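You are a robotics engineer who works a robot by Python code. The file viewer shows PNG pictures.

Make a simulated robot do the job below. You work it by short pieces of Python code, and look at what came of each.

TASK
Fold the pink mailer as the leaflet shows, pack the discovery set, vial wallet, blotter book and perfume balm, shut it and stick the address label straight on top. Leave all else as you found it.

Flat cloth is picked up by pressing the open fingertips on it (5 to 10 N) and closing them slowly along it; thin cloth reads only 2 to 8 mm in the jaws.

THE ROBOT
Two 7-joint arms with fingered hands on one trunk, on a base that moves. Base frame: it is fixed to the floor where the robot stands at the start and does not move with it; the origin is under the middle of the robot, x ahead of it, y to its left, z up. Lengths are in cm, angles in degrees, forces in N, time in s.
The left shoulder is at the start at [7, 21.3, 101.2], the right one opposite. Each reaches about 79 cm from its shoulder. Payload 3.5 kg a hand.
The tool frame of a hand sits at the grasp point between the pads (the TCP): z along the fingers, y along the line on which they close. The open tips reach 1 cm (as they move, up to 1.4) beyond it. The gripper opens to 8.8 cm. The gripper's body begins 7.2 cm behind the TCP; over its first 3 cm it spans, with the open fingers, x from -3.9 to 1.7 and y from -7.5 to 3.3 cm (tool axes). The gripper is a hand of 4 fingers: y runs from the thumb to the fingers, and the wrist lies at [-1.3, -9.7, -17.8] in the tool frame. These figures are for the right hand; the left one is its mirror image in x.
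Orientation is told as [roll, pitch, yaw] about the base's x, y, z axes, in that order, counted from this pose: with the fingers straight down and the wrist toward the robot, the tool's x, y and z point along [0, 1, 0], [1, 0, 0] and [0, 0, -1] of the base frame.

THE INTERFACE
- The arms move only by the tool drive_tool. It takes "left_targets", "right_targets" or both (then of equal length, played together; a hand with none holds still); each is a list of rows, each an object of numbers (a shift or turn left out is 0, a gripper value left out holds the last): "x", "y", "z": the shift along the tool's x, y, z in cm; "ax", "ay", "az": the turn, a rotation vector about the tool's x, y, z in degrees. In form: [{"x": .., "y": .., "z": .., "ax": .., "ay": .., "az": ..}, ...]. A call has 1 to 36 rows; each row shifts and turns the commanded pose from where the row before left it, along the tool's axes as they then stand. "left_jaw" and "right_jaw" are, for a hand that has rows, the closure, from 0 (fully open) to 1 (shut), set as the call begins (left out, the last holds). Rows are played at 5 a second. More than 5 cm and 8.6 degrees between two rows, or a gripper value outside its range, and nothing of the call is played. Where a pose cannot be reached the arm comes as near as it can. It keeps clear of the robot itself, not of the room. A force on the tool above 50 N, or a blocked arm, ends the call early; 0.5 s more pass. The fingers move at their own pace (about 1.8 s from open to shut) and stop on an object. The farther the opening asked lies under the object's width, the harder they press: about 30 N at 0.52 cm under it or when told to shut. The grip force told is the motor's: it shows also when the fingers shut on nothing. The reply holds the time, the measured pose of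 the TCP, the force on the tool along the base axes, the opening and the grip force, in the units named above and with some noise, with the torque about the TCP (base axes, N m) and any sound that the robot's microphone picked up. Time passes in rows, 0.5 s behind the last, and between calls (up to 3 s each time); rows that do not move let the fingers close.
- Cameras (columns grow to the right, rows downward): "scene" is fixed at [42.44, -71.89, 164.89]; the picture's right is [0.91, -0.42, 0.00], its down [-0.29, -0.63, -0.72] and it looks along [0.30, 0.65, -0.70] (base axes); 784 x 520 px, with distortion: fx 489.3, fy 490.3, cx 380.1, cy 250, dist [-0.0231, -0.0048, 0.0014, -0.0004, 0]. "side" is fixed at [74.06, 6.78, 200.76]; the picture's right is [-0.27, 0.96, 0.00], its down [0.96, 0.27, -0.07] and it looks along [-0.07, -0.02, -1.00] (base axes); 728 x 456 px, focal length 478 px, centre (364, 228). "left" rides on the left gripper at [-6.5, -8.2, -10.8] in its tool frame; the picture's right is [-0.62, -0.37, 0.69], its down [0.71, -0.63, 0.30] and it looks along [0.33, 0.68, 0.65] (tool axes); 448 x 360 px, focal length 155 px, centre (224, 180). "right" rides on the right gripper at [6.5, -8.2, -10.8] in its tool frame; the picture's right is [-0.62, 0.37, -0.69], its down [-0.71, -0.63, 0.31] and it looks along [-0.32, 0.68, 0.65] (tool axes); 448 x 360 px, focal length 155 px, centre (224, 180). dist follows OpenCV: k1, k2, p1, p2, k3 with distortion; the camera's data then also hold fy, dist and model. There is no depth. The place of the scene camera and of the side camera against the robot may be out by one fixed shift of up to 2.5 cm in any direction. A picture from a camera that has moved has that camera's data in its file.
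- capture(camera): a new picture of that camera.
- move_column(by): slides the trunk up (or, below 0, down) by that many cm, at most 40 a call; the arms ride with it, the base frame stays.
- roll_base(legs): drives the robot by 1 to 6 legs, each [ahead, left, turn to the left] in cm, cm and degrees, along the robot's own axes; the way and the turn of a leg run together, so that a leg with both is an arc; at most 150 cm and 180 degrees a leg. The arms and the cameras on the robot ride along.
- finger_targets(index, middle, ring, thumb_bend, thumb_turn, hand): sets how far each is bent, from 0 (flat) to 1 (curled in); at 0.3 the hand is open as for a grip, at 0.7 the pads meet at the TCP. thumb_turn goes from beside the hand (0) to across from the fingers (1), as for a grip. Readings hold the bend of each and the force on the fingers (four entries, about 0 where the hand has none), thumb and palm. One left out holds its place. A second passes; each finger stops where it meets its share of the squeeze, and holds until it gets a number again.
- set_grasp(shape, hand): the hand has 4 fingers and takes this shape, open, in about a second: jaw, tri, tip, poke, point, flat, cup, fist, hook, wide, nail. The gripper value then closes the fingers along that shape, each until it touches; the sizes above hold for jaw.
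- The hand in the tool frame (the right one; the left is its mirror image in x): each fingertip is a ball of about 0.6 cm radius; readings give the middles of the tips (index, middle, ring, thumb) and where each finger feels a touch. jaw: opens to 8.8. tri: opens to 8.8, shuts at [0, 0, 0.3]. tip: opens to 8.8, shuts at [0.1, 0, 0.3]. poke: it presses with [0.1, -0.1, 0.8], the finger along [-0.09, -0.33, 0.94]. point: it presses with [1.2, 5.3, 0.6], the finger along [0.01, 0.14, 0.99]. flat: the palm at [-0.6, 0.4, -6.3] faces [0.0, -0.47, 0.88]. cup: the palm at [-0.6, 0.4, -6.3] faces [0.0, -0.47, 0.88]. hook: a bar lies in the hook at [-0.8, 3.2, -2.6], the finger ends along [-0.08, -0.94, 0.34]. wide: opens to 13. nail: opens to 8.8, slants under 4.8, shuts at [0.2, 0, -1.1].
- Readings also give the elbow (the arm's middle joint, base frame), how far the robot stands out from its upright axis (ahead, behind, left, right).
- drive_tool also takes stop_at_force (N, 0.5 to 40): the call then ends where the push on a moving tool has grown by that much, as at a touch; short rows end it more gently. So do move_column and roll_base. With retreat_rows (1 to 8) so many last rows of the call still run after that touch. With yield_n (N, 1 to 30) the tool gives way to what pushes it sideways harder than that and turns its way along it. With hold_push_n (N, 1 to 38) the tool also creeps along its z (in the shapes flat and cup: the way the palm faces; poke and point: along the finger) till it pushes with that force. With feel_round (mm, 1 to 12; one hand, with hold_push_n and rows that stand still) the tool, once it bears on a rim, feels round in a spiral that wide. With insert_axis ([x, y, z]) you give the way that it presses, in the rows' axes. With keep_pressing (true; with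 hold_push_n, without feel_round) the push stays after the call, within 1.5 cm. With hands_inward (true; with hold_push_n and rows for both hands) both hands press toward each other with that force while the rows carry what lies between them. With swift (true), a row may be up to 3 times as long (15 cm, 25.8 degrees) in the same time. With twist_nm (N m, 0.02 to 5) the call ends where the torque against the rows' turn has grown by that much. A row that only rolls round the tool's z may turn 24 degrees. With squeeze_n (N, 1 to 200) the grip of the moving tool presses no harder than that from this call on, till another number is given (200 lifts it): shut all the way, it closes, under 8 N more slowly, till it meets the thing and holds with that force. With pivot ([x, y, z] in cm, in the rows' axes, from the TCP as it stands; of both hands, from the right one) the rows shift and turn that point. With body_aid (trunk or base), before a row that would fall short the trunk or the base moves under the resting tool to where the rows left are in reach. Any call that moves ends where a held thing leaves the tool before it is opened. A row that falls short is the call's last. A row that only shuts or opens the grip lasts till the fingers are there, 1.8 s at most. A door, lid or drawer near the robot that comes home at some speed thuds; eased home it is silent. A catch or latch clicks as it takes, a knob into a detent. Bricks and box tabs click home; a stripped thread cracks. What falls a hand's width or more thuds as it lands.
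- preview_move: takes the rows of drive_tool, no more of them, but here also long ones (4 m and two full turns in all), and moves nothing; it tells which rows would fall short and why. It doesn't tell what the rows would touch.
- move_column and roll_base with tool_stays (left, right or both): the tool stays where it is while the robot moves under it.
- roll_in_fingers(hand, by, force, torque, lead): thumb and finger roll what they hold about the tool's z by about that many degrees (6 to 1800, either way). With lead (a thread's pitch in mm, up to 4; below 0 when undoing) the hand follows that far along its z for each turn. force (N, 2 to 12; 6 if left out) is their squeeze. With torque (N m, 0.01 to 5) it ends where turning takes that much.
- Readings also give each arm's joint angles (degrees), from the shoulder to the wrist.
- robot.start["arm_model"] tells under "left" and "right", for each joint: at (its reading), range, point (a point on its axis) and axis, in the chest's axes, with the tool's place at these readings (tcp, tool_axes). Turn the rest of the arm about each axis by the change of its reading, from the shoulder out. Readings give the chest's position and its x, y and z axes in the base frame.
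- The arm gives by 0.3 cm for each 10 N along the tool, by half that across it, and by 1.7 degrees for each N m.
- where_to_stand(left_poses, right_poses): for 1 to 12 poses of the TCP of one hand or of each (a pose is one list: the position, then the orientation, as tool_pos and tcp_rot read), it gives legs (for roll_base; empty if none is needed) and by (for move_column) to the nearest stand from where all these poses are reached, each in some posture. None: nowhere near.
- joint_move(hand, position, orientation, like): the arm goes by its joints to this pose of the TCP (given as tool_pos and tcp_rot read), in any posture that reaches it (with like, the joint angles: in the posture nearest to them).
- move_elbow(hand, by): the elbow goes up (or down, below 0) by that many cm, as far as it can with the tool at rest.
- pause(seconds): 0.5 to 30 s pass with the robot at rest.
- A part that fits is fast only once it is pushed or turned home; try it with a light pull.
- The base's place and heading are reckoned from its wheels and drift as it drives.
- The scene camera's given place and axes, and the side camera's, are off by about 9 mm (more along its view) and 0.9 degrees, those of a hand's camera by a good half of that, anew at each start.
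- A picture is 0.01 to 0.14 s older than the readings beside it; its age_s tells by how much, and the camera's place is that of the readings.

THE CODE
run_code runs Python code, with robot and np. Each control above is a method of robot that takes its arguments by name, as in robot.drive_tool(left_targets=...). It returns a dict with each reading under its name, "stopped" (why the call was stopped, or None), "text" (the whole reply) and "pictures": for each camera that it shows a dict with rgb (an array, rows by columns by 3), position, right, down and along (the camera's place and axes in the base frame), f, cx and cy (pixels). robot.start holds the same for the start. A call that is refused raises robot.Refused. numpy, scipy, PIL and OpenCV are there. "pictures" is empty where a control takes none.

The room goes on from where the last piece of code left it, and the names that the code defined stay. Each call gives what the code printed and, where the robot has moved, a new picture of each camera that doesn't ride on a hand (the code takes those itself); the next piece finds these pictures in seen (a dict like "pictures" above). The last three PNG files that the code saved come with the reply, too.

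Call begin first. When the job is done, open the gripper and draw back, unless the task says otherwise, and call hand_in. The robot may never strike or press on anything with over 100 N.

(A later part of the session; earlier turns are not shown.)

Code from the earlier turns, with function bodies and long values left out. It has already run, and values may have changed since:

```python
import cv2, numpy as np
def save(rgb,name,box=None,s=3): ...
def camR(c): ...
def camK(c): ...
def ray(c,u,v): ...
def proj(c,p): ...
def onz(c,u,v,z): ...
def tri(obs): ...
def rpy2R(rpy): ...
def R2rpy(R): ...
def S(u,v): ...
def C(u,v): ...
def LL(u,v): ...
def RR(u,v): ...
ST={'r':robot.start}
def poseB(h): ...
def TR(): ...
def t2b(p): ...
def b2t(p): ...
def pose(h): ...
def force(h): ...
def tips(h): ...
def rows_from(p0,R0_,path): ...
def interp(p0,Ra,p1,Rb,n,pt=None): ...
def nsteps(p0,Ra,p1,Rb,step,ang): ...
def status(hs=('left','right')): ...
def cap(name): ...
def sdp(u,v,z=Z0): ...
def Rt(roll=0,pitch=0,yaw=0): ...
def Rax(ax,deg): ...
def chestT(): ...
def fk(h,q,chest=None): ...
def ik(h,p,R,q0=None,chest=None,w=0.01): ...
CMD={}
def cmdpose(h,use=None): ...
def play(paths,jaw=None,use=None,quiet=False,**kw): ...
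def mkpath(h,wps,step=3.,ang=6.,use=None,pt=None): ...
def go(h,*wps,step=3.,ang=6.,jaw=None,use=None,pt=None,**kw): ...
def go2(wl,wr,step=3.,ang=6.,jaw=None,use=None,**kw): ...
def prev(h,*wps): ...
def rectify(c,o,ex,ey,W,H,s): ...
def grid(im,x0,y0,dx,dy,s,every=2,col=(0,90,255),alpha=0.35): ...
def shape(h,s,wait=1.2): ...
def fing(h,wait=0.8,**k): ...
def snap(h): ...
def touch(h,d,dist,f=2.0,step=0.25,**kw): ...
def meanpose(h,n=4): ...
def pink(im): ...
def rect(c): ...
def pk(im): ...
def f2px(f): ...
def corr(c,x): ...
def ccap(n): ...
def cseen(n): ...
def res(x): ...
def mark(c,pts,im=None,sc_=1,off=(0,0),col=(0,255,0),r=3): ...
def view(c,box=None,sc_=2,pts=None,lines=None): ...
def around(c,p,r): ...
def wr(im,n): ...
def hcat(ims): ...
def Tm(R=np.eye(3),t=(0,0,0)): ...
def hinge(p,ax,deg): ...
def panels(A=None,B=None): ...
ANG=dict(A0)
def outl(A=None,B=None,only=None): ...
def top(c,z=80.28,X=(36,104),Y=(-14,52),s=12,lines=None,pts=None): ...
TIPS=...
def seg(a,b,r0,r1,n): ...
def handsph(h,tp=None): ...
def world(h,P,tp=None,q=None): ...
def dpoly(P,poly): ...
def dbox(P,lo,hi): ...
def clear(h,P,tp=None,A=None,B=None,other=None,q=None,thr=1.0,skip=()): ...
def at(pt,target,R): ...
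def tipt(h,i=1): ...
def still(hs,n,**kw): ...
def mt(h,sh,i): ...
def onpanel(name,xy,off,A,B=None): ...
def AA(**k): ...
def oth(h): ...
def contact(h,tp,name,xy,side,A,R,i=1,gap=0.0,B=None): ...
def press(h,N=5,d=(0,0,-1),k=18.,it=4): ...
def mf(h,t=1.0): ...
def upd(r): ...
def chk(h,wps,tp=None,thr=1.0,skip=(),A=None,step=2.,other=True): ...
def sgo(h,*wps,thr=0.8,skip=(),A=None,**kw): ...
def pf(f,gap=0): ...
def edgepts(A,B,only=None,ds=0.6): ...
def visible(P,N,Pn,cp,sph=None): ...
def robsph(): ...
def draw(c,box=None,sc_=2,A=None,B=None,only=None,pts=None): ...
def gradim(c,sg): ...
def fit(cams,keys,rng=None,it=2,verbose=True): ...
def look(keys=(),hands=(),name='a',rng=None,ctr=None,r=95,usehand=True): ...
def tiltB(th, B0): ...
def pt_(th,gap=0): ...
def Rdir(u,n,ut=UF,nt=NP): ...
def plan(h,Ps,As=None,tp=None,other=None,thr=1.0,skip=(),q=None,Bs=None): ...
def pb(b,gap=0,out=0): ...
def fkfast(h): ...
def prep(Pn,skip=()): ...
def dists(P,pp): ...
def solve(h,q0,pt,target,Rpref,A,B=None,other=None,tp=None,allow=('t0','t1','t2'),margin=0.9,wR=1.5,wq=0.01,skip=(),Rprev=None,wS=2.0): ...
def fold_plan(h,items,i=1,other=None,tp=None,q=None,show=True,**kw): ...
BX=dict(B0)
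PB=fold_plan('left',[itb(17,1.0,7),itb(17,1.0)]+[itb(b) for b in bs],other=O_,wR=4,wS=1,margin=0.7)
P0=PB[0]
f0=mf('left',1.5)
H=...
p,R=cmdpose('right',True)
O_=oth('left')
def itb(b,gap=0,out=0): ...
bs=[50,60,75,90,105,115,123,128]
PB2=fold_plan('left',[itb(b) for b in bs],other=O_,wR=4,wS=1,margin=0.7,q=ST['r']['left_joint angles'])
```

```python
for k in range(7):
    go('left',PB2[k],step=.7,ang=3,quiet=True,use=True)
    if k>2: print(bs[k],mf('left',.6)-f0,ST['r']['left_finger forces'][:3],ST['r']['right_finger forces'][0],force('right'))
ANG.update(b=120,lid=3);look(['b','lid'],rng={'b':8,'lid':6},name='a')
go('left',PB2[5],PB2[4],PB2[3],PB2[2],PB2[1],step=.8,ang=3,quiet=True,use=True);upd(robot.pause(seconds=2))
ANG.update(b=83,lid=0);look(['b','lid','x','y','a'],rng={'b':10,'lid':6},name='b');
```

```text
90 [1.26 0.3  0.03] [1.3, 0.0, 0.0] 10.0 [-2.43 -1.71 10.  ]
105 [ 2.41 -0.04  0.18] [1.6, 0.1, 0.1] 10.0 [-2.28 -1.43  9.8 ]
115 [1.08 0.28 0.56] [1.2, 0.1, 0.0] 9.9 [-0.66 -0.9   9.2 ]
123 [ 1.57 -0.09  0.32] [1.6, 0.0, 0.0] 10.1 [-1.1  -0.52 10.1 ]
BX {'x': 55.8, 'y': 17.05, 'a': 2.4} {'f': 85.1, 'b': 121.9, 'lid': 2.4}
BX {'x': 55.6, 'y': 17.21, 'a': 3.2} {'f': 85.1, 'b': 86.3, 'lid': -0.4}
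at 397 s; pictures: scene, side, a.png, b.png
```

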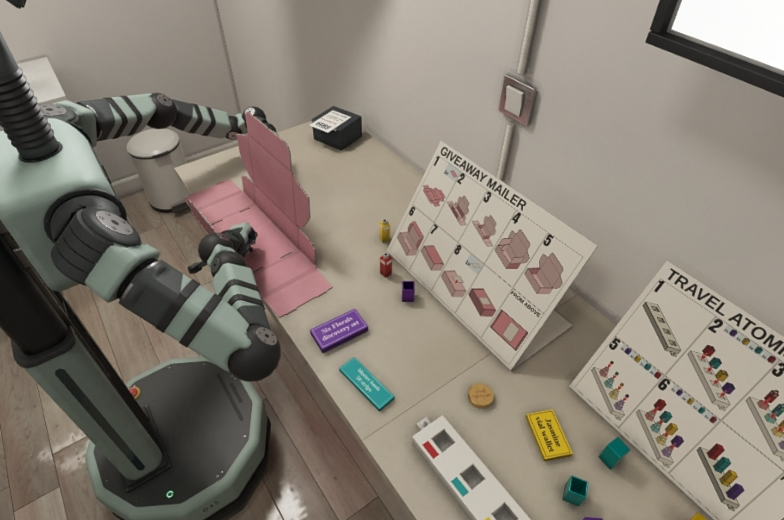

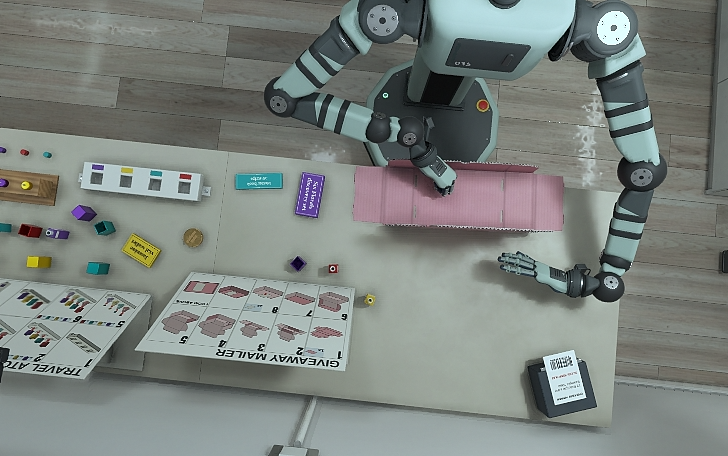

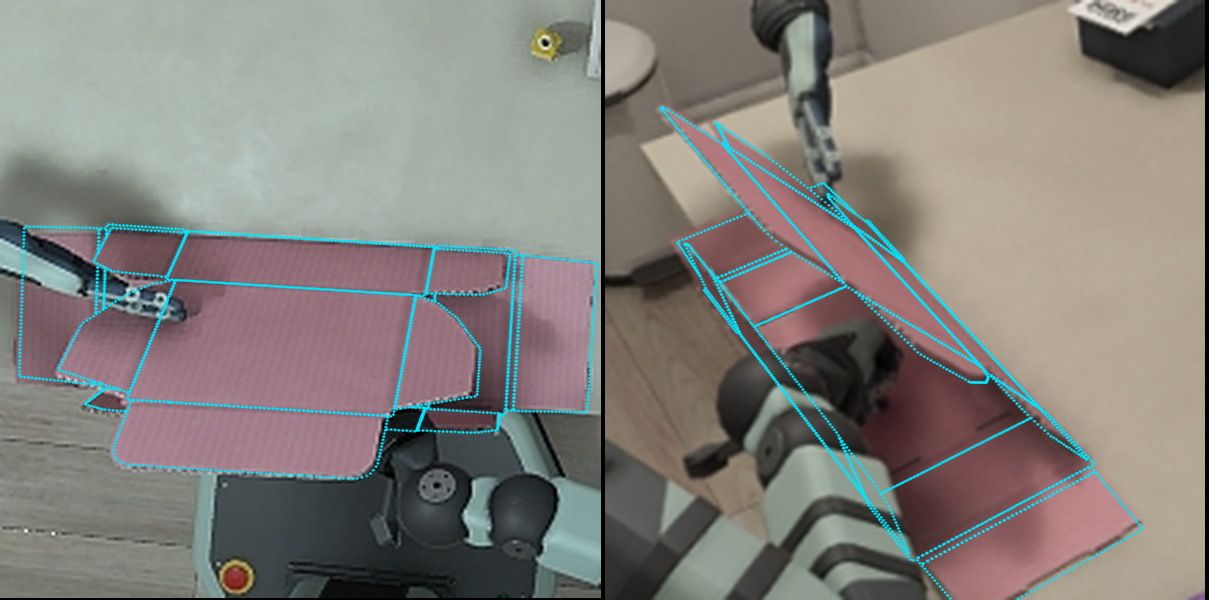

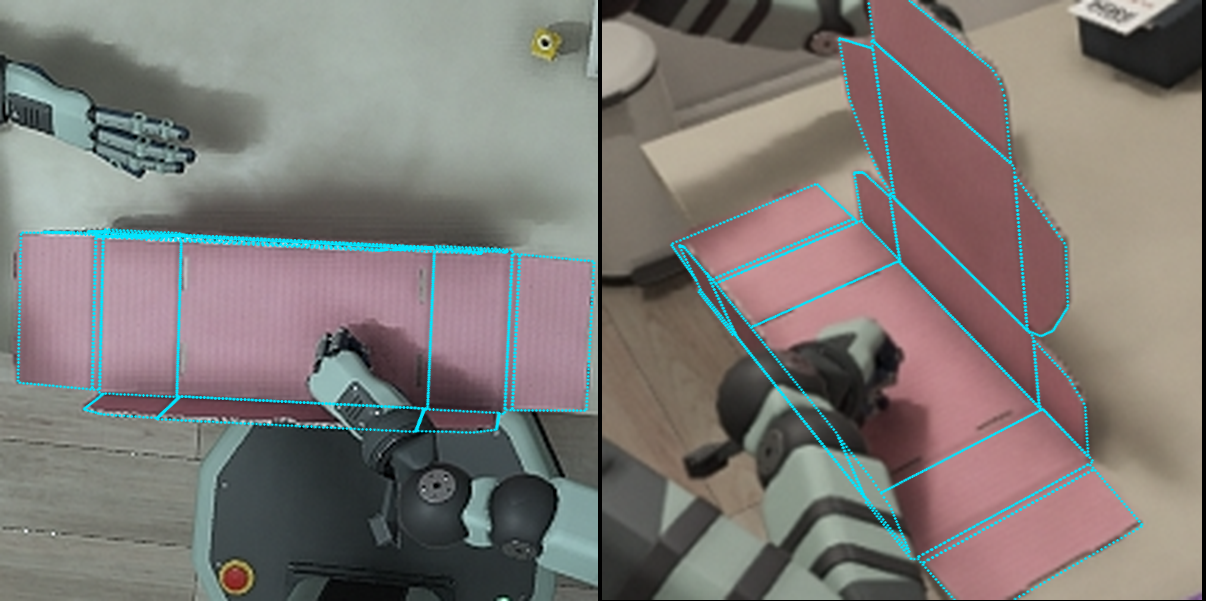

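```python
ANG.update(lid=0)
p,R=cmdpose('left');sgo('left',(p+[-1,12,3],Rt(20,-20,-100)),([68,46,88],Rt(0,-10,-85)),thr=1)
fing('left',index=0.05,middle=1,ring=1,thumb_bend=1,thumb_turn=0.95,wait=2);print(ST['r']['left_fingertips'])
TIPS['idx']=(np.array(ST['r']['left_fingertips'])*[-1,1,1]).tolist()
src=r'''
def ear_item(name,a,gap=0,r=5.2,hgt=3.6,dy=None,dn=30):
    s=1 if name[2]=='l' else -1;back=name[1]=='b'
    tg=onpanel(name,((7.65+hgt)*(1 if back else -1),s*(11.55+r)),-0.74-gap,{name:a})
    # heading of the finger: 0 = straight inward (toward the middle), + = toward the far side
    if dy is None: dy=np.interp(a,[0,60,122],[-18,0,18]) if back else np.interp(a,[0,60,122],[55,25,-12])
    u=Rax('z',BX['a'])@np.array([np.sin(np.radians(dy))*np.cos(np.radians(dn)),-s*np.cos(np.radians(dy))*np.cos(np.radians(dn)),-np.sin(np.radians(dn))])
    return tg,Rdir(u,[0,0,-1]),AA(**{name:a})
'''
open('h14.py','w').write(src); exec(src)
O_=oth('left');ea=[0,20,40,60,80,100,112,120]
PE=fold_plan('left',[ear_item('ebl',0,gap=1.2,r=9.5),ear_item('ebl',0,gap=1.2)]+[ear_item('ebl',a) for a in ea],i=0,allow=('t0',),other=O_,wR=4,wS=1,margin=0.7,q=ST['r']['left_joint angles'])
```

```text
left p [68.01 46.   88.01] rpy [  0.3 -10.  -84.9] F [-0.  -0.2 -0.1] open 8.06 g 0.1 ff [0.1, 0.0, 0.1, 0.0, 0.0, 0.1] q [119  40  -3  74 -46 -55 -84]
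[[-0.88, 7.71, -1.62], [0.8, -1.78, -3.3], [1.96, -2.08, -2.78], [-1.15, 2.98, -2.88]]
0 [64.2 38.8 83.6] rpy [   0    2 -105] q [110  28  -8  67 -47 -57 -96] e0.0 
1 [64.5 34.5 83.6] rpy [   0    2 -105] q [111  22  -8  72 -46 -52 -95] e0.0 
2 [63.3 34.4 83.7] rpy [   0    2 -105] q [113  22 -10  76 -46 -49 -97] e0.0 ebl[t0 0.0]
3 [61.5 34.3 83.8] rpy [  0   1 -99] q [118  21 -14  87 -45 -42 -98] e0.0 ebl[t0 0.0]
4 [59.8 33.5 83.9] rpy [  0   2 -93] q [122  20 -17  97 -43 -34 -98] e0.0 ebl[t0 -0.0]
5 [58.5 32.2 84. ] rpy [  0   2 -87] q [125  19 -19 106 -42 -27 -98] e0.0 ebl[t0 0.0]
6 [57.8 30.5 84.1] rpy [  0   2 -82] q [127  18 -19 114 -40 -19 -96] e0.0 ebl[t0 -0.0]
7 [57.6 28.7 84.1] rpy [  0   2 -76] q [129  17 -18 120 -39 -11 -93] e0.0 ebl[t0 -0.0]
8 [57.8 27.6 84.1] rpy [  0   2 -72] q [129  17 -16 122 -38  -7 -91] e0.0 ebl[t0 0.0]
9 [58.1 27.  84.1] rpy [  0   2 -70] q [129  16 -15 124 -38  -4 -89] e0.0 ebl[t0 0.0]
at 403 s; pictures: scene, side
```

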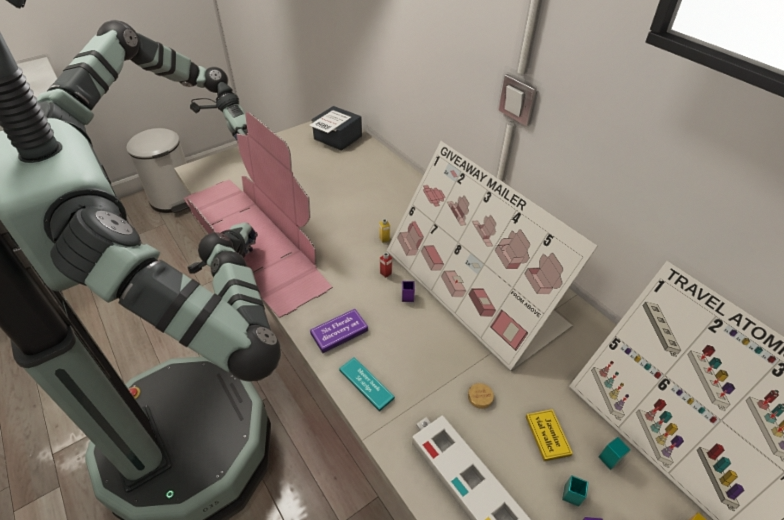

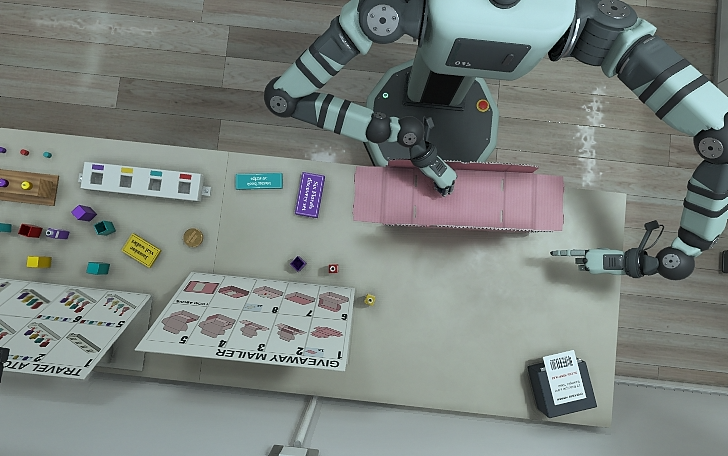

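```python
def run_fold(h,Ps,labels,start=0,step=.6,ang=3,rep=True,maxf=12):
    f0=mf(h,1.0)
    for P_,l in zip(Ps,labels):
        r=go(h,P_,step=step,ang=ang,quiet=True,use=True)
        if rep:
            f=mf(h,.5)-f0;o='left' if h=='right' else 'right';print(l,f.round(1),ST['r'][h+'_finger forces'],'hold',ST['r'][o+'_finger forces'][0])
            if np.linalg.norm(f)>maxf: print('TOO HIGH');return False
        if r['stopped']: return False
    return True
sgo('left',(PE[0][0]+[1,3,2],PE[0][1]),PE[0],PE[1],thr=0.6,step=1.5)
run_fold('left',PE[2:],ea)
ANG['ebl']=120;look(['ebl'],rng={'ebl':12})
go('left',PE[8],PE[7],PE[6],PE[5],step=.7,quiet=True,use=True);upd(robot.pause(seconds=1))
ANG['ebl']=86;look(['b','ebl','x','y','a'],hands=['left'],rng={'b':6},name='b');
```

```text
left p [67.31 41.64 82.2 ] rpy [   0.2    1.5 -104.9] F [-0.4 -0.3 -0.1] open 3.32 g 0.1 ff [0.1, 0.1, 0.1, 0.0, 0.0, 0.1] q [112  22  -9  73 -48 -50 -94]
0 [ 0.1 -0.  -0.3] [0.1, 0.0, 0.1, 0.0, 0.0, 0.0] hold 9.4
20 [ 1.   1.2 -1.1] [1.6, 0.0, 0.0, 0.0, 0.0, 0.1] hold 9.9
40 [ 1.8  1.  -0.4] [2.3, 0.0, 0.0, 0.0, 0.0, 0.1] hold 10.1
60 [ 0.8  1.  -0.1] [1.2, 0.0, 0.0, 0.1, 0.0, 0.0] hold 10.1
80 [ 0.6  0.9 -0.3] [0.7, 0.0, 0.0, 0.0, 0.0, 0.0] hold 10.1
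100 [-0.1  0.9 -0.1] [0.6, 0.1, 0.0, 0.0, 0.0, 0.1] hold 10.1
112 [-0.5  0.4 -0.3] [0.0, 0.1, 0.0, 0.0, 0.0, 0.0] hold 10.1
120 [ 0.1  0.3 -0.2] [0.0, 0.0, 0.0, 0.1, 0.1, 0.0] hold 9.9
BX {'x': 55.6, 'y': 17.21, 'a': 3.2} {'f': 85.1, 'b': 86.3, 'ebl': 107.6}
BX {'x': 55.6, 'y': 17.25, 'a': 3.7} {'f': 85.1, 'b': 79.3, 'ebl': 67.3}
at 425 s; pictures: scene, side, a.png, b.png, bh.png
```

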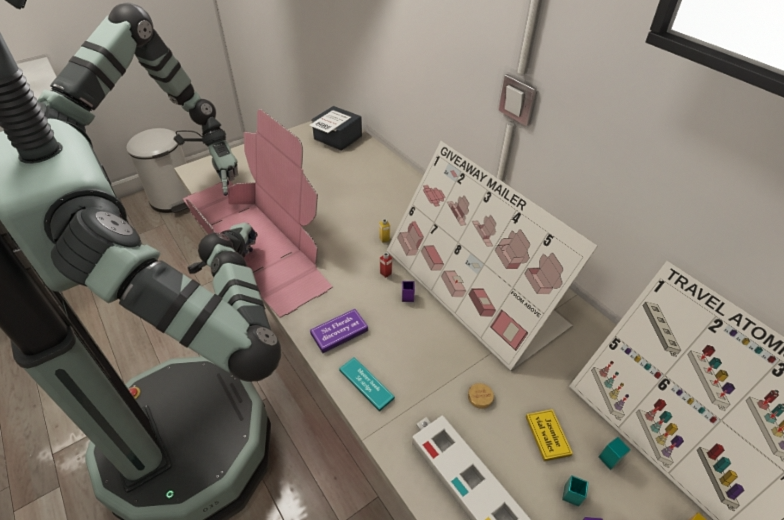

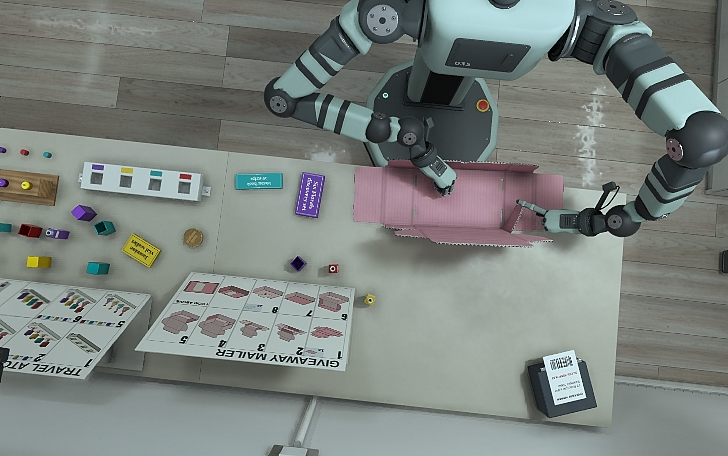

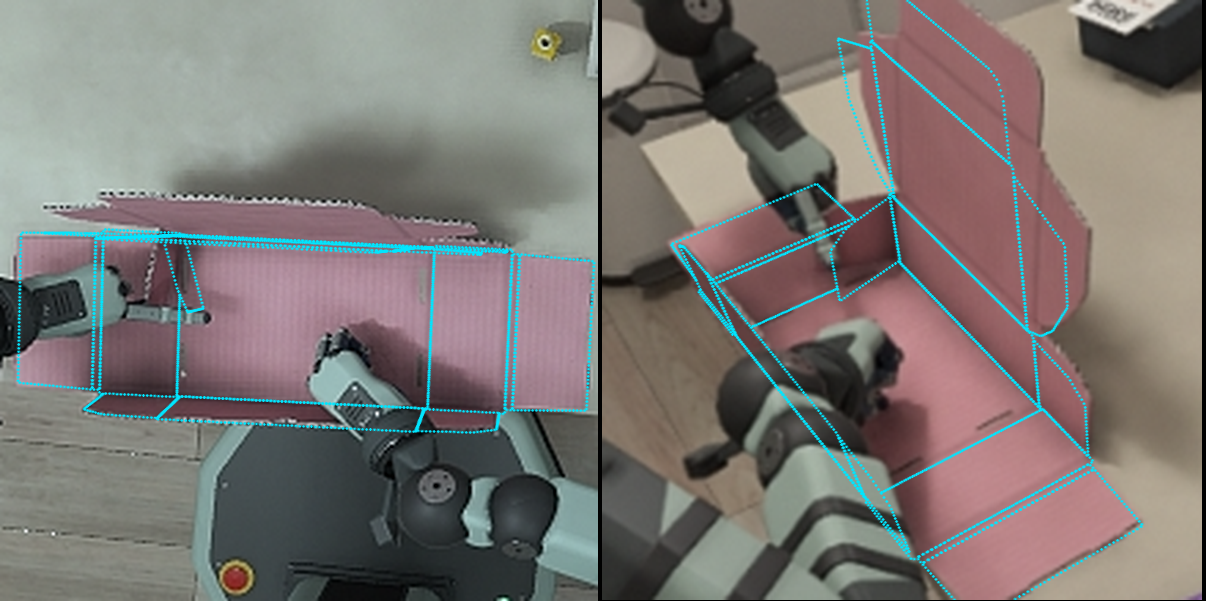

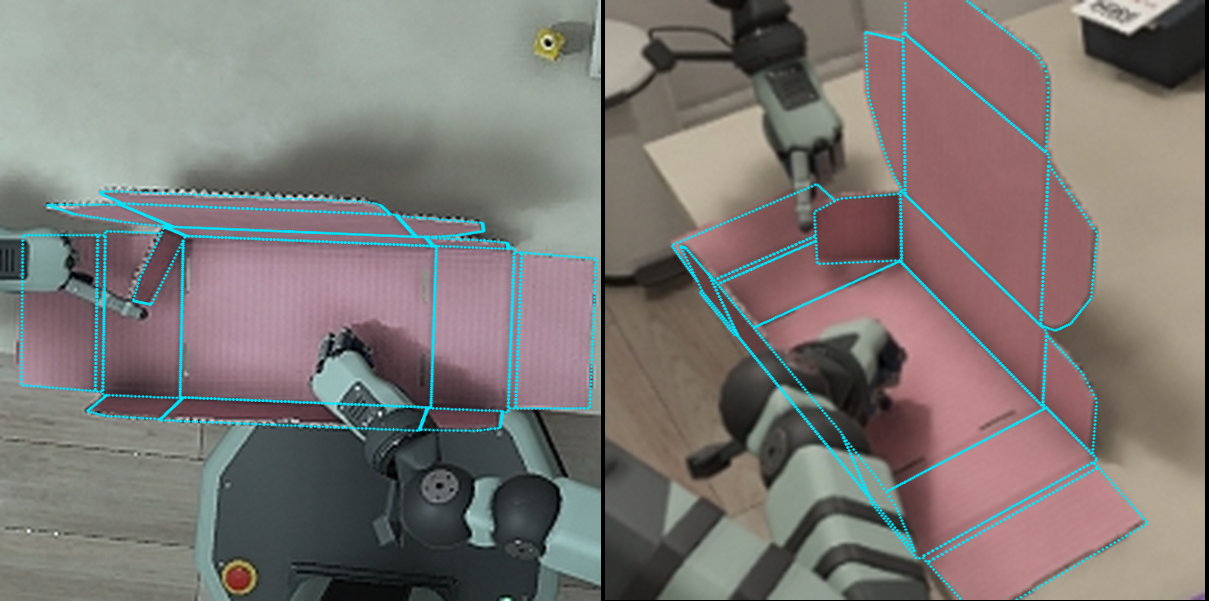

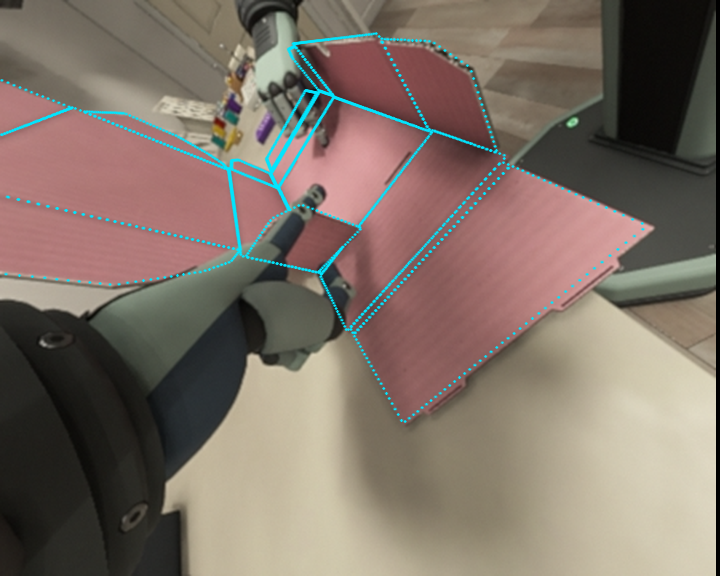

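```python
r=upd(robot.pause(seconds=1));print(r['left_fingertips'],r['left_bend'],r['left_finger forces'],tips('left')[0]);status()
print(PE[5][0]+PE[5][1]@mt('left','idx',0))
c=ccap('side');wr(hcat([np.rot90(view(c,around(c,[58,33,84],45),7,tips('left')),2),view(ccap('left'),None,1.75,tips('left'))]),'a')
```

```text
[[-3.81, 8.38, -3.69], [0.8, -0.69, -4.82], [2.1, -0.82, -5.23], [-1.15, 2.98, -2.88]] [0.0, 1.0, 1.0, 1.0, 0.91] [0.0, 0.1, 0.0, 0.0, 0.0, 0.0] [55.7  31.29 86.09]
left p [59.08 39.93 82.58] rpy [ -0.2   1.3 -87.2] F [-0.8  0.1  0.4] open 4.56 g 0.0 ff [0.0, 0.1, 0.0, 0.0, 0.0, 0.0] q [126  20 -19 107 -41 -26 -99]
right p [53.43 12.8  80.86] rpy [-15.9 -15.8  62.4] F [-1.8 -1.5 10.2] open 0.01 g 0.0 ff [10.0, 0.0, 0.0, 0.0, 0.0, 0.1] q [  40   50  100  137   10   50 -136]
[58.52 32.19 84.01]
at 426 s; pictures: scene, side, a.png
```

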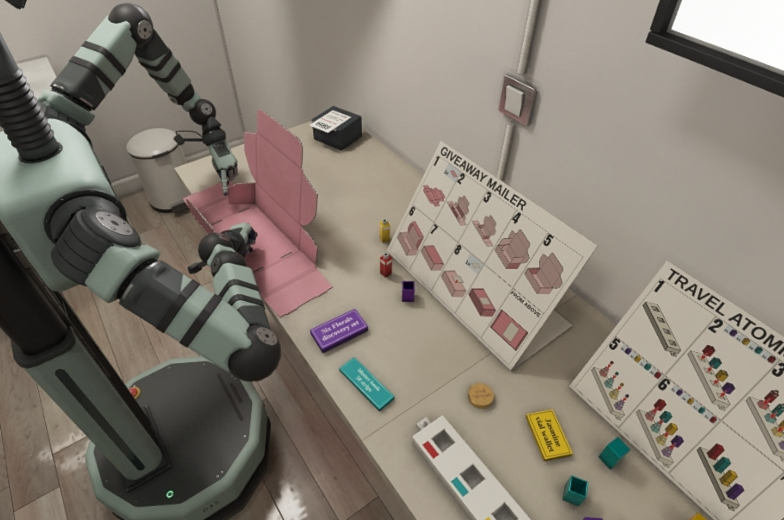

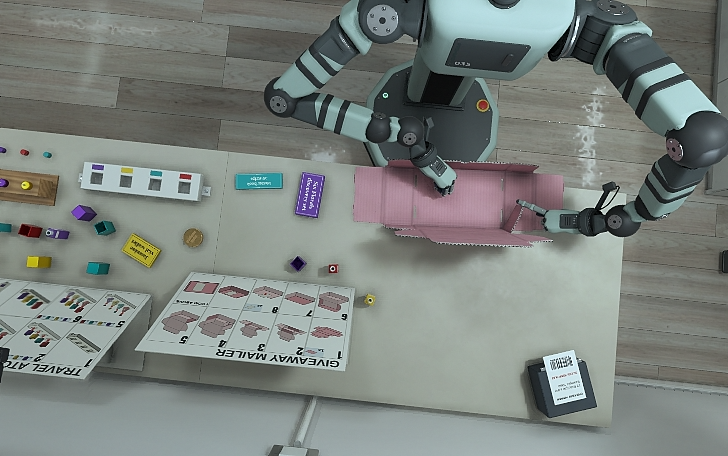

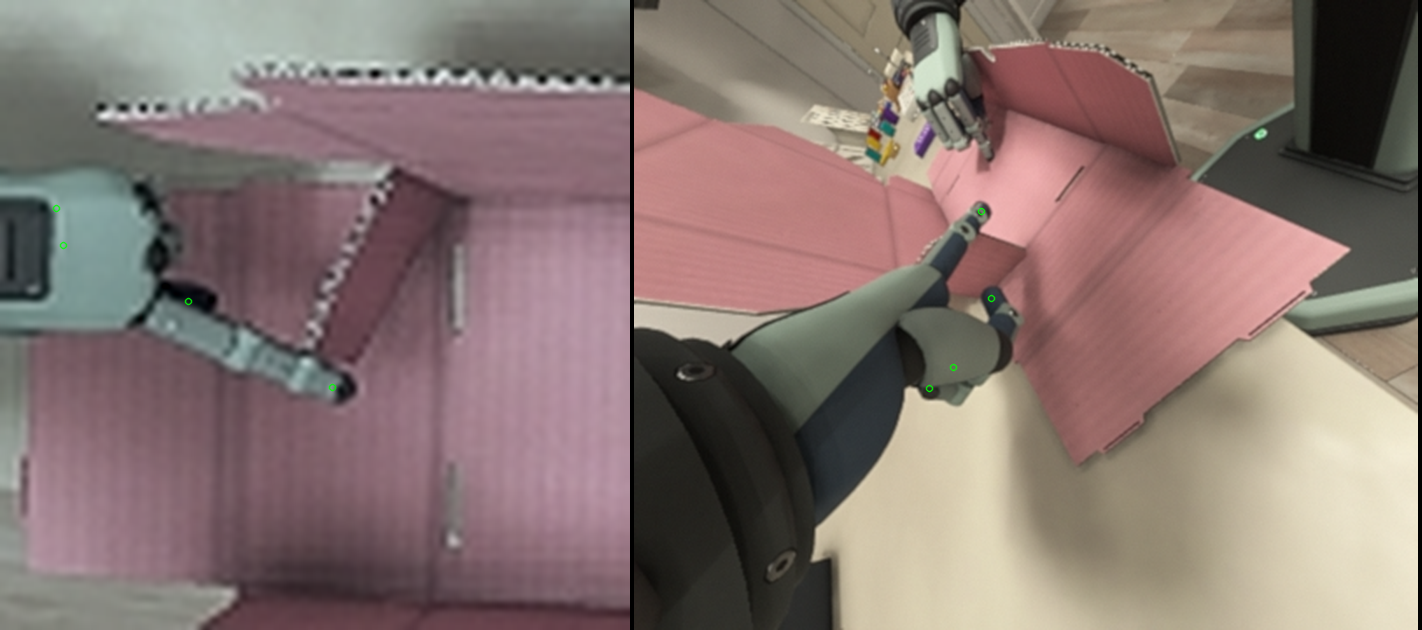

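```python
p,R=cmdpose('left');go('left',p+[-1.2,0,0.3],p+[-1.5,8,4],step=.7)
shape('left','point',2);print(ST['r']['left_fingertips'])
look(['b','ebl','x','y','a','f'],hands=['left'],rng={'b':8,'f':6},name='b');
```

```text
left p [57.33 47.94 86.58] rpy [ -0.1   1.3 -87.3] F [ 0.   0.6 -1. ] open 4.56 g 0.1 ff [0.0, 0.0, 0.1, 0.0, 0.0, 0.1] q [ 134   26  -30  104  -45  -39 -102]
[[-1.27, 5.2, 0.0], [0.8, -0.69, -4.82], [2.1, -0.82, -5.23], [-1.31, 2.61, -2.35]]
BX {'x': 55.52, 'y': 17.25, 'a': 3.7} {'f': 89.1, 'b': 79.3, 'ebl': 65.3}
at 432 s; pictures: scene, side, b.png, bh.png
```

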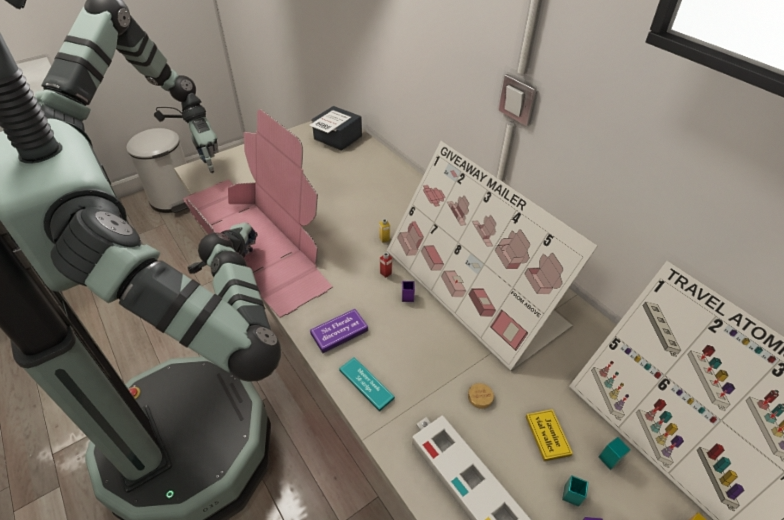

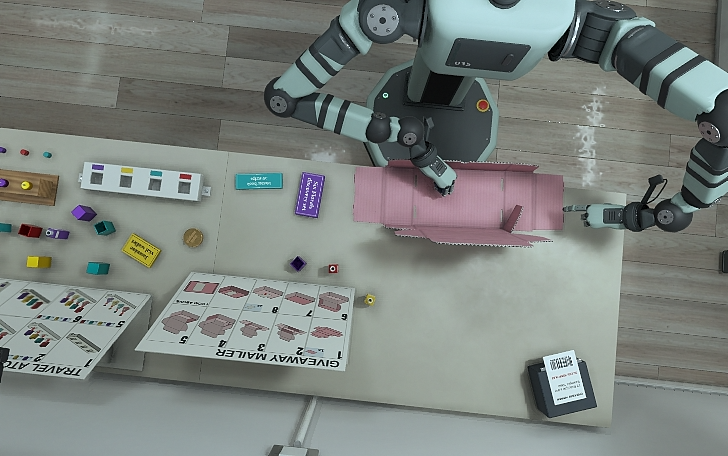

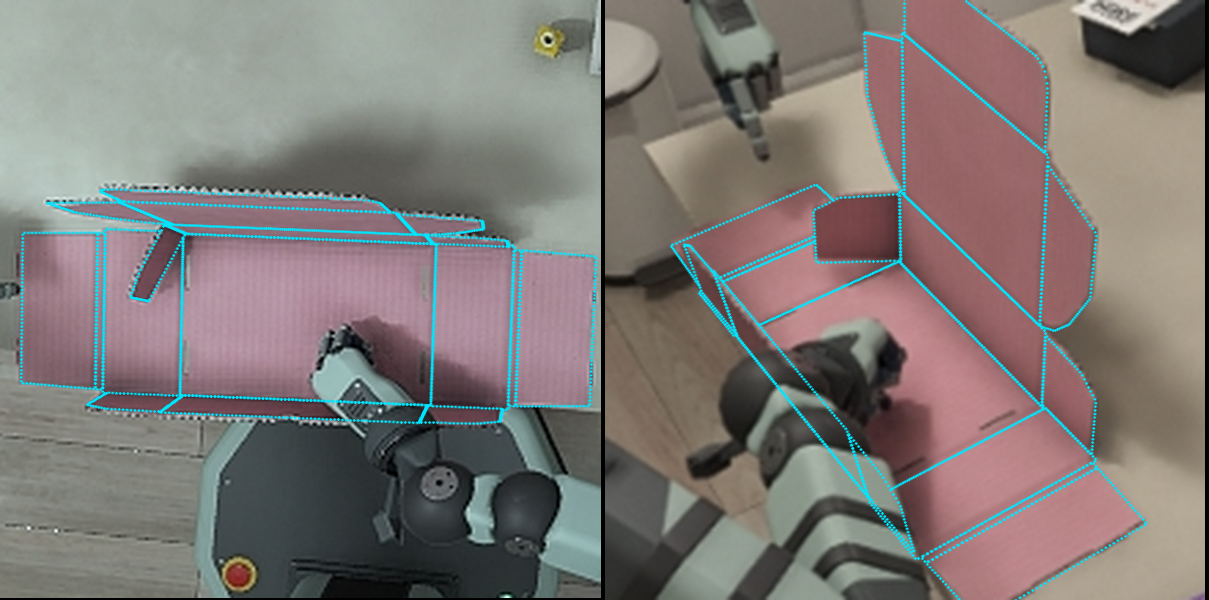

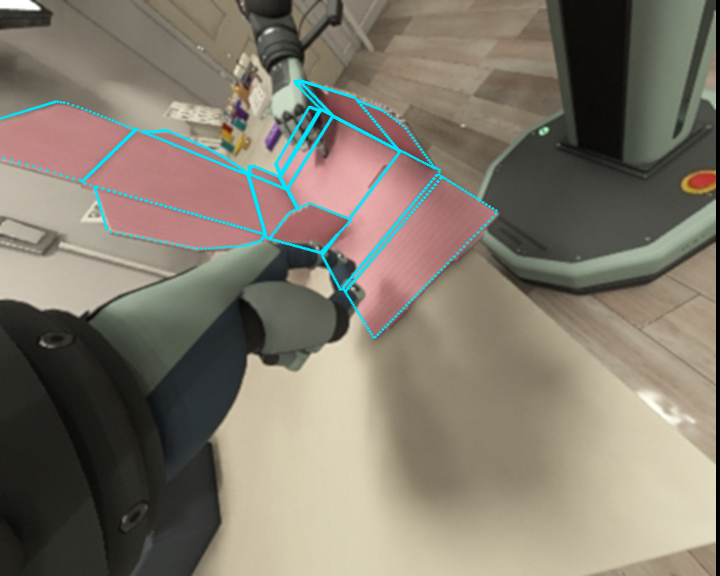

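```python
ANG['f']=87
src=r'''
UP=np.array([0,0.14,0.99]);UP/=np.linalg.norm(UP);NPP=np.array([0,-UP[2],UP[1]])
def ear_item(name,a,gap=0,r=4.9,hgt=3.6,dy=None,dn=55):
    s=1 if name[2]=='l' else -1;back=name[1]=='b'
    tg=onpanel(name,((7.65+hgt)*(1 if back else -1),s*(11.55+r)),-0.74-gap,{name:a})
    if dy is None: dy=np.interp(a,[0,60,122],[-22,-5,12]) if back else np.interp(a,[0,60,122],[50,25,-8])
    u=Rax('z',BX['a'])@np.array([np.sin(np.radians(dy))*np.cos(np.radians(dn)),-s*np.cos(np.radians(dy))*np.cos(np.radians(dn)),-np.sin(np.radians(dn))])
    return tg,Rdir(u,[0,0,-1],UP,NPP),AA(**{name:a})
'''
open('h15.py','w').write(src); exec(src)
O_=oth('left');ea=[65,80,95,110,122]
PE=fold_plan('left',[ear_item('ebl',65,gap=2)]+[ear_item('ebl',a) for a in ea],i=0,allow=('t0',),other=O_,wR=4,wS=1,margin=0.7,q=ST['r']['left_joint angles'])
sgo('left',(PE[0][0]+[0,3,3],PE[0][1]),PE[0],thr=0.6,step=1.5)
run_fold('left',PE[1:],ea);print(ST['r']['left_fingertips'][0])
ANG['ebl']=120;look(['b','ebl'],rng={'ebl':12,'b':6})
go('left',PE[4],PE[3],PE[2],PE[1],PE[0],step=.7,quiet=True,use=True);upd(robot.pause(seconds=1))
ANG['ebl']=86;look(['b','ebl','x','y','a'],hands=['left'],rng={'b':6},name='b');
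```

```text
0 [59.6 33.6 84.3] rpy [  0 -27 -90] q [105  42   1  83 -58 -47 -92] e0.0 
1 [58.8 31.8 84.5] rpy [  0 -27 -90] q [107  40  -1  88 -57 -43 -94] e0.0 ebl[t0 -0.0]
2 [58.4 30.6 84.6] rpy [  0 -27 -86] q [110  39  -3  95 -56 -37 -97] e0.0 ebl[t0 -0.0]
3 [58.2 29.3 84.6] rpy [  0 -27 -82] q [111  39  -5 101 -55 -31 -99] e0.0 ebl[t0 0.0]
4 [58.4 28.  84.6] rpy [  0 -27 -78] q [ 112   39   -5  105  -53  -24 -100] e0.0 ebl[t0 0.0]
5 [58.7 27.1 84.5] rpy [  0 -27 -75] q [ 112   38   -5  108  -53  -19 -100] e0.0 ebl[t0 0.0]
left p [60.76 38.09 82.03] rpy [  0.1 -27.3 -89.9] F [-0.2 -0.2 -0.7] open 8.07 g 0.0 ff [0.0, 0.0, 0.0, 0.0, 0.0, 0.0] q [106  43   2  85 -56 -47 -94]
65 [ 0.2  0.2 -0. ] [0.0, 0.1, 0.0, 0.0, 0.0, 0.1] hold 10.0
80 [0.3 0.2 0.5] [0.1, 0.0, 0.0, 0.0, 0.1, 0.0] hold 10.0
95 [0.4 0.8 0.1] [0.5, 0.1, 0.0, 0.0, 0.0, 0.0] hold 10.0
110 [0.2 0.9 0. ] [0.7, 0.0, 0.0, 0.1, 0.1, 0.1] hold 9.9
122 [-0.2  0.8  0.2] [0.7, 0.0, 0.1, 0.1, 0.0, 0.1] hold 10.0
[-1.17, 5.31, -0.02]
BX {'x': 55.52, 'y': 17.25, 'a': 3.7} {'f': 87, 'b': 78.9, 'ebl': 127.2}
BX {'x': 55.52, 'y': 17.33, 'a': 3.6} {'f': 87, 'b': 78.3, 'ebl': 88.0}
at 447 s; pictures: scene, side, a.png, b.png, bh.png
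```

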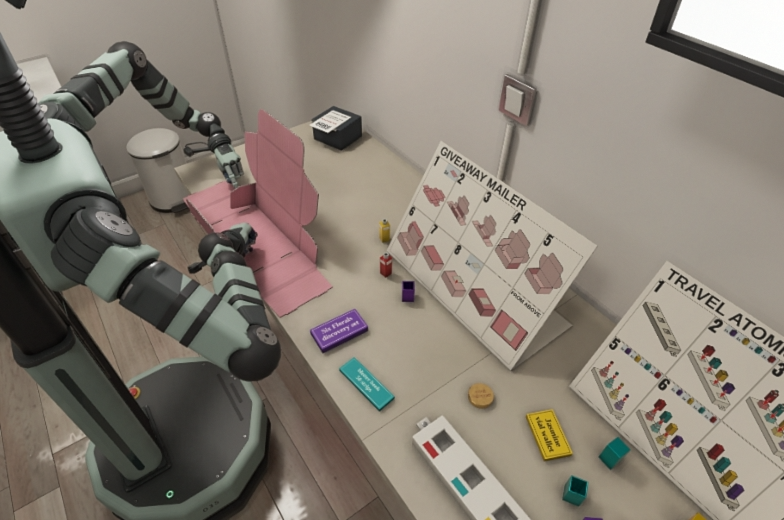

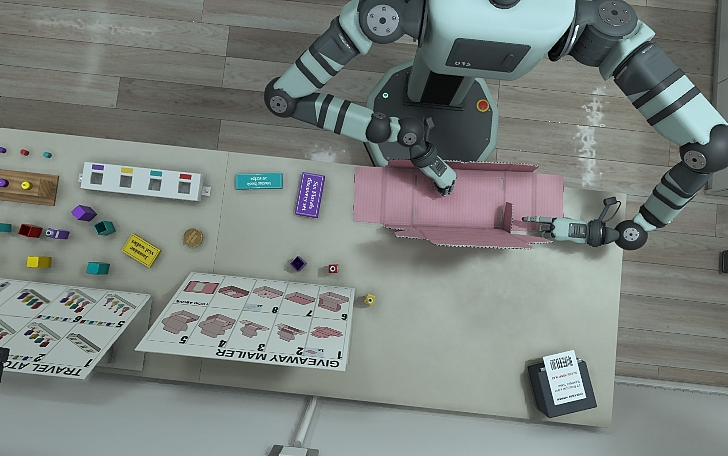

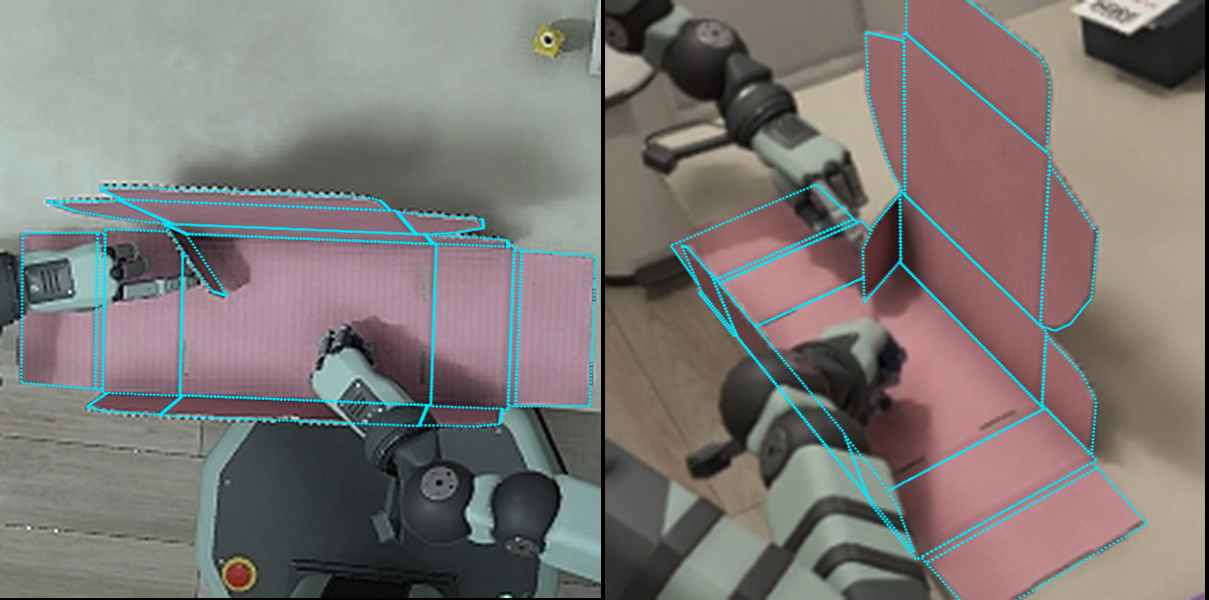

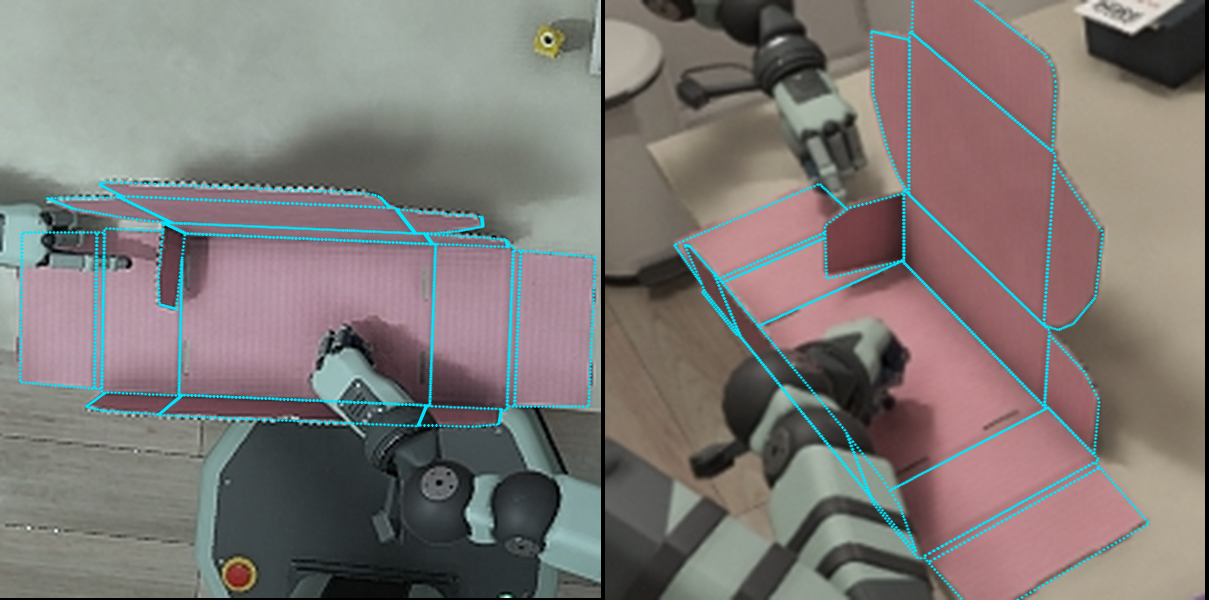

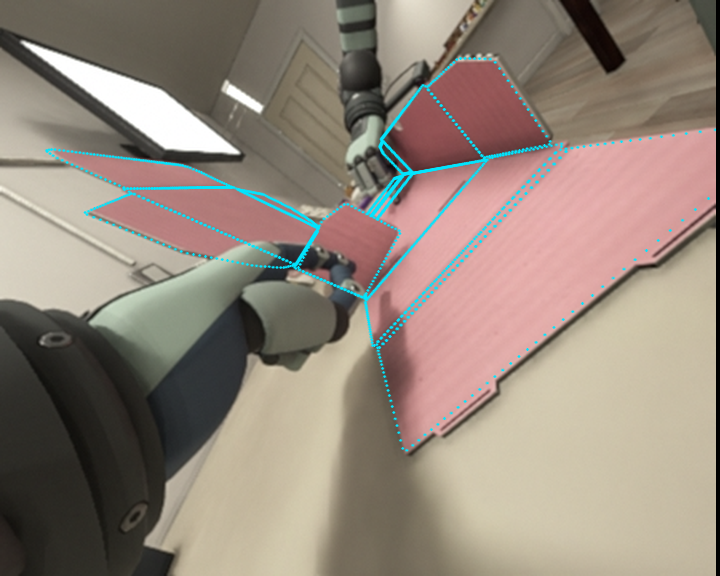

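```python
ea=[0,20,40,60,80,95,110,121]
PE=fold_plan('left',[ear_item('efl',0,gap=2)]+[ear_item('efl',a) for a in ea],i=0,allow=('t0',),other=O_,wR=4,wS=1,margin=0.7,q=ST['r']['left_joint angles'])
p,R=cmdpose('left')
wps=[(p+[0,6,8],R),(PE[0][0]+[-1,8,9],Rt(0,-27,-55)),(PE[0][0]+[-1.5,1,1],PE[0][1]),PE[0]]
print(chk('left',wps));prev('left',*wps);
```

```text
0 [43.9 33.1 83.6] rpy [ -2 -34 -39] q [  87   70  -18  137  -76  -13 -145] e0.0 
1 [45.9 33.2 83.7] rpy [ -2 -33 -39] q [  92   67  -20  137  -76  -10 -141] e0.0 efl[t0 -0.0]
2 [47.6 33.3 83.8] rpy [ -1 -29 -45] q [ 103   57  -28  136  -76   -7 -135] e0.0 efl[t0 0.0]
3 [49.3 32.7 83.9] rpy [  0 -27 -52] q [ 109   49  -30  133  -73   -7 -127] e0.0 efl[t0 -0.0]
4 [50.6 31.7 83.9] rpy [  0 -27 -61] q [ 111   43  -28  128  -70  -10 -120] e0.0 efl[t0 -0.0]
5 [51.6 30.2 84. ] rpy [  0 -27 -71] q [ 112   37  -24  121  -68  -16 -113] e0.0 efl[t0 0.0]
6 [51.9 29.  84. ] rpy [  0 -27 -79] q [ 111   33  -20  115  -66  -20 -110] e0.0 efl[t0 0.0]
7 [51.9 27.7 84. ] rpy [  0 -27 -87] q [ 110   29  -17  111  -66  -25 -107] e0.0 efl[t0 0.0]
8 [51.7 26.8 84. ] rpy [  0 -27 -93] q [ 110   26  -15  107  -65  -29 -105] e0.0 efl[t0 0.0]
0
every row is in reach
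left fingertips at the last pose, as now bent (base frame): [[37.7, 40.0, 83.6], [32.2, 45.4, 84.2], [32.5, 46.8, 84.5], [34.6, 41.4, 84.0]]
at 447 s; pictures: scene, side
```

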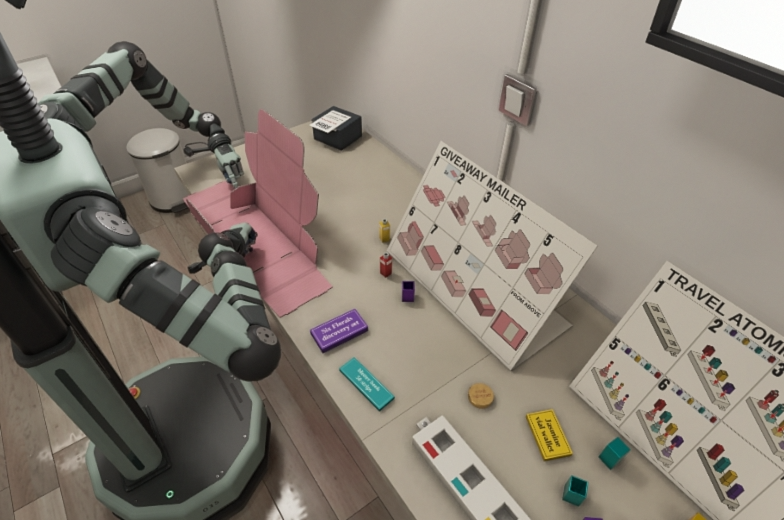

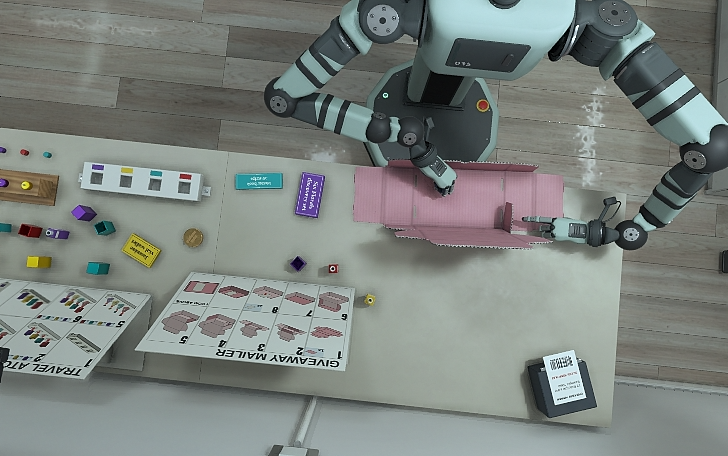

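```python
go('left',*wps,step=2)
ok=run_fold('left',PE[1:],ea,maxf=6);print(ST['r']['left_fingertips'][0])
if ok:
    go('left',PE[7],PE[6],PE[5],PE[4],step=.7,quiet=True,use=True)
    p,R=cmdpose('left');go('left',p+[0,3,2],quiet=True)
ANG['efl']=86;look(['f','b','efl','ebl','x','y','a'],hands=['left'],rng={'b':6,'f':6,'ebl':8},name='b');
```

```text
left p [41.36 36.69 80.72] rpy [ -2.2 -33.8 -38.9] F [-0.5  0.8 -0.2] open 0.0 g 0.0 ff [0.0, 0.1, 0.0, 0.0, 0.1, 0.0] q [ 142   86  -60  138  -54  -15 -146]
0 [-0.6 -0.1 -0.1] [0.0, 0.0, 0.0, 0.1, 0.0, 0.1] hold 10.0
20 [-1.9 -0.2  0. ] [1.4, 0.0, 0.0, 0.0, 0.0, 0.1] hold 9.7
40 [-1.   0.6  0.3] [1.1, 0.0, 0.0, 0.0, 0.0, 0.2] hold 10.1
60 [-1.4  0.8 -0.5] [1.1, 0.0, 0.1, 0.0, 0.1, 0.1] hold 9.9
80 [-0.5  0.6  0.4] [0.9, 0.0, 0.0, 0.1, 0.0, 0.1] hold 9.8
  >> left hand out of reach, approached as far as the arm can: row 3 (row 3: joint 1 at its end (1 is at the shoulder); short by 0.4 cm and 2.0 degrees)
95 [-0.7  0.3 -0.2] [0.9, 0.1, 0.0, 0.0, 0.0, 0.0] hold 9.9
  >> left hand out of reach, approached as far as the arm can: row 1 (row 1: joint 1 at its end (1 is at the shoulder); short by 0.5 cm and 3.0 degrees)
  !! off target left 1.83 9.7
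110 [-0.1  0.4  0.1] [0.9, 0.0, 0.0, 0.1, 0.1, 0.0] hold 9.8
  >> left hand out of reach, approached as far as the arm can: row 1 (row 1: joint 1 at its end (1 is at the shoulder); short by 0.5 cm and 2.0 degrees)
  !! off target left 2.97 15.8
121 [0.3 0.7 0.3] [0.6, 0.1, 0.0, 0.0, 0.0, 0.0] hold 9.9
[-1.29, 5.17, -0.1]
  >> left hand out of reach, approached as far as the arm can: row 1 (row 1: joint 1 at its end (1 is at the shoulder); short by 0.6 cm and 3.0 degrees)
  !! off target left 3.35 16.9
BX {'x': 55.52, 'y': 17.29, 'a': 3.4} {'f': 86.6, 'b': 77.9, 'efl': 68.7, 'ebl': 87.7}
at 468 s; pictures: scene, side, b.png, bh.png
```

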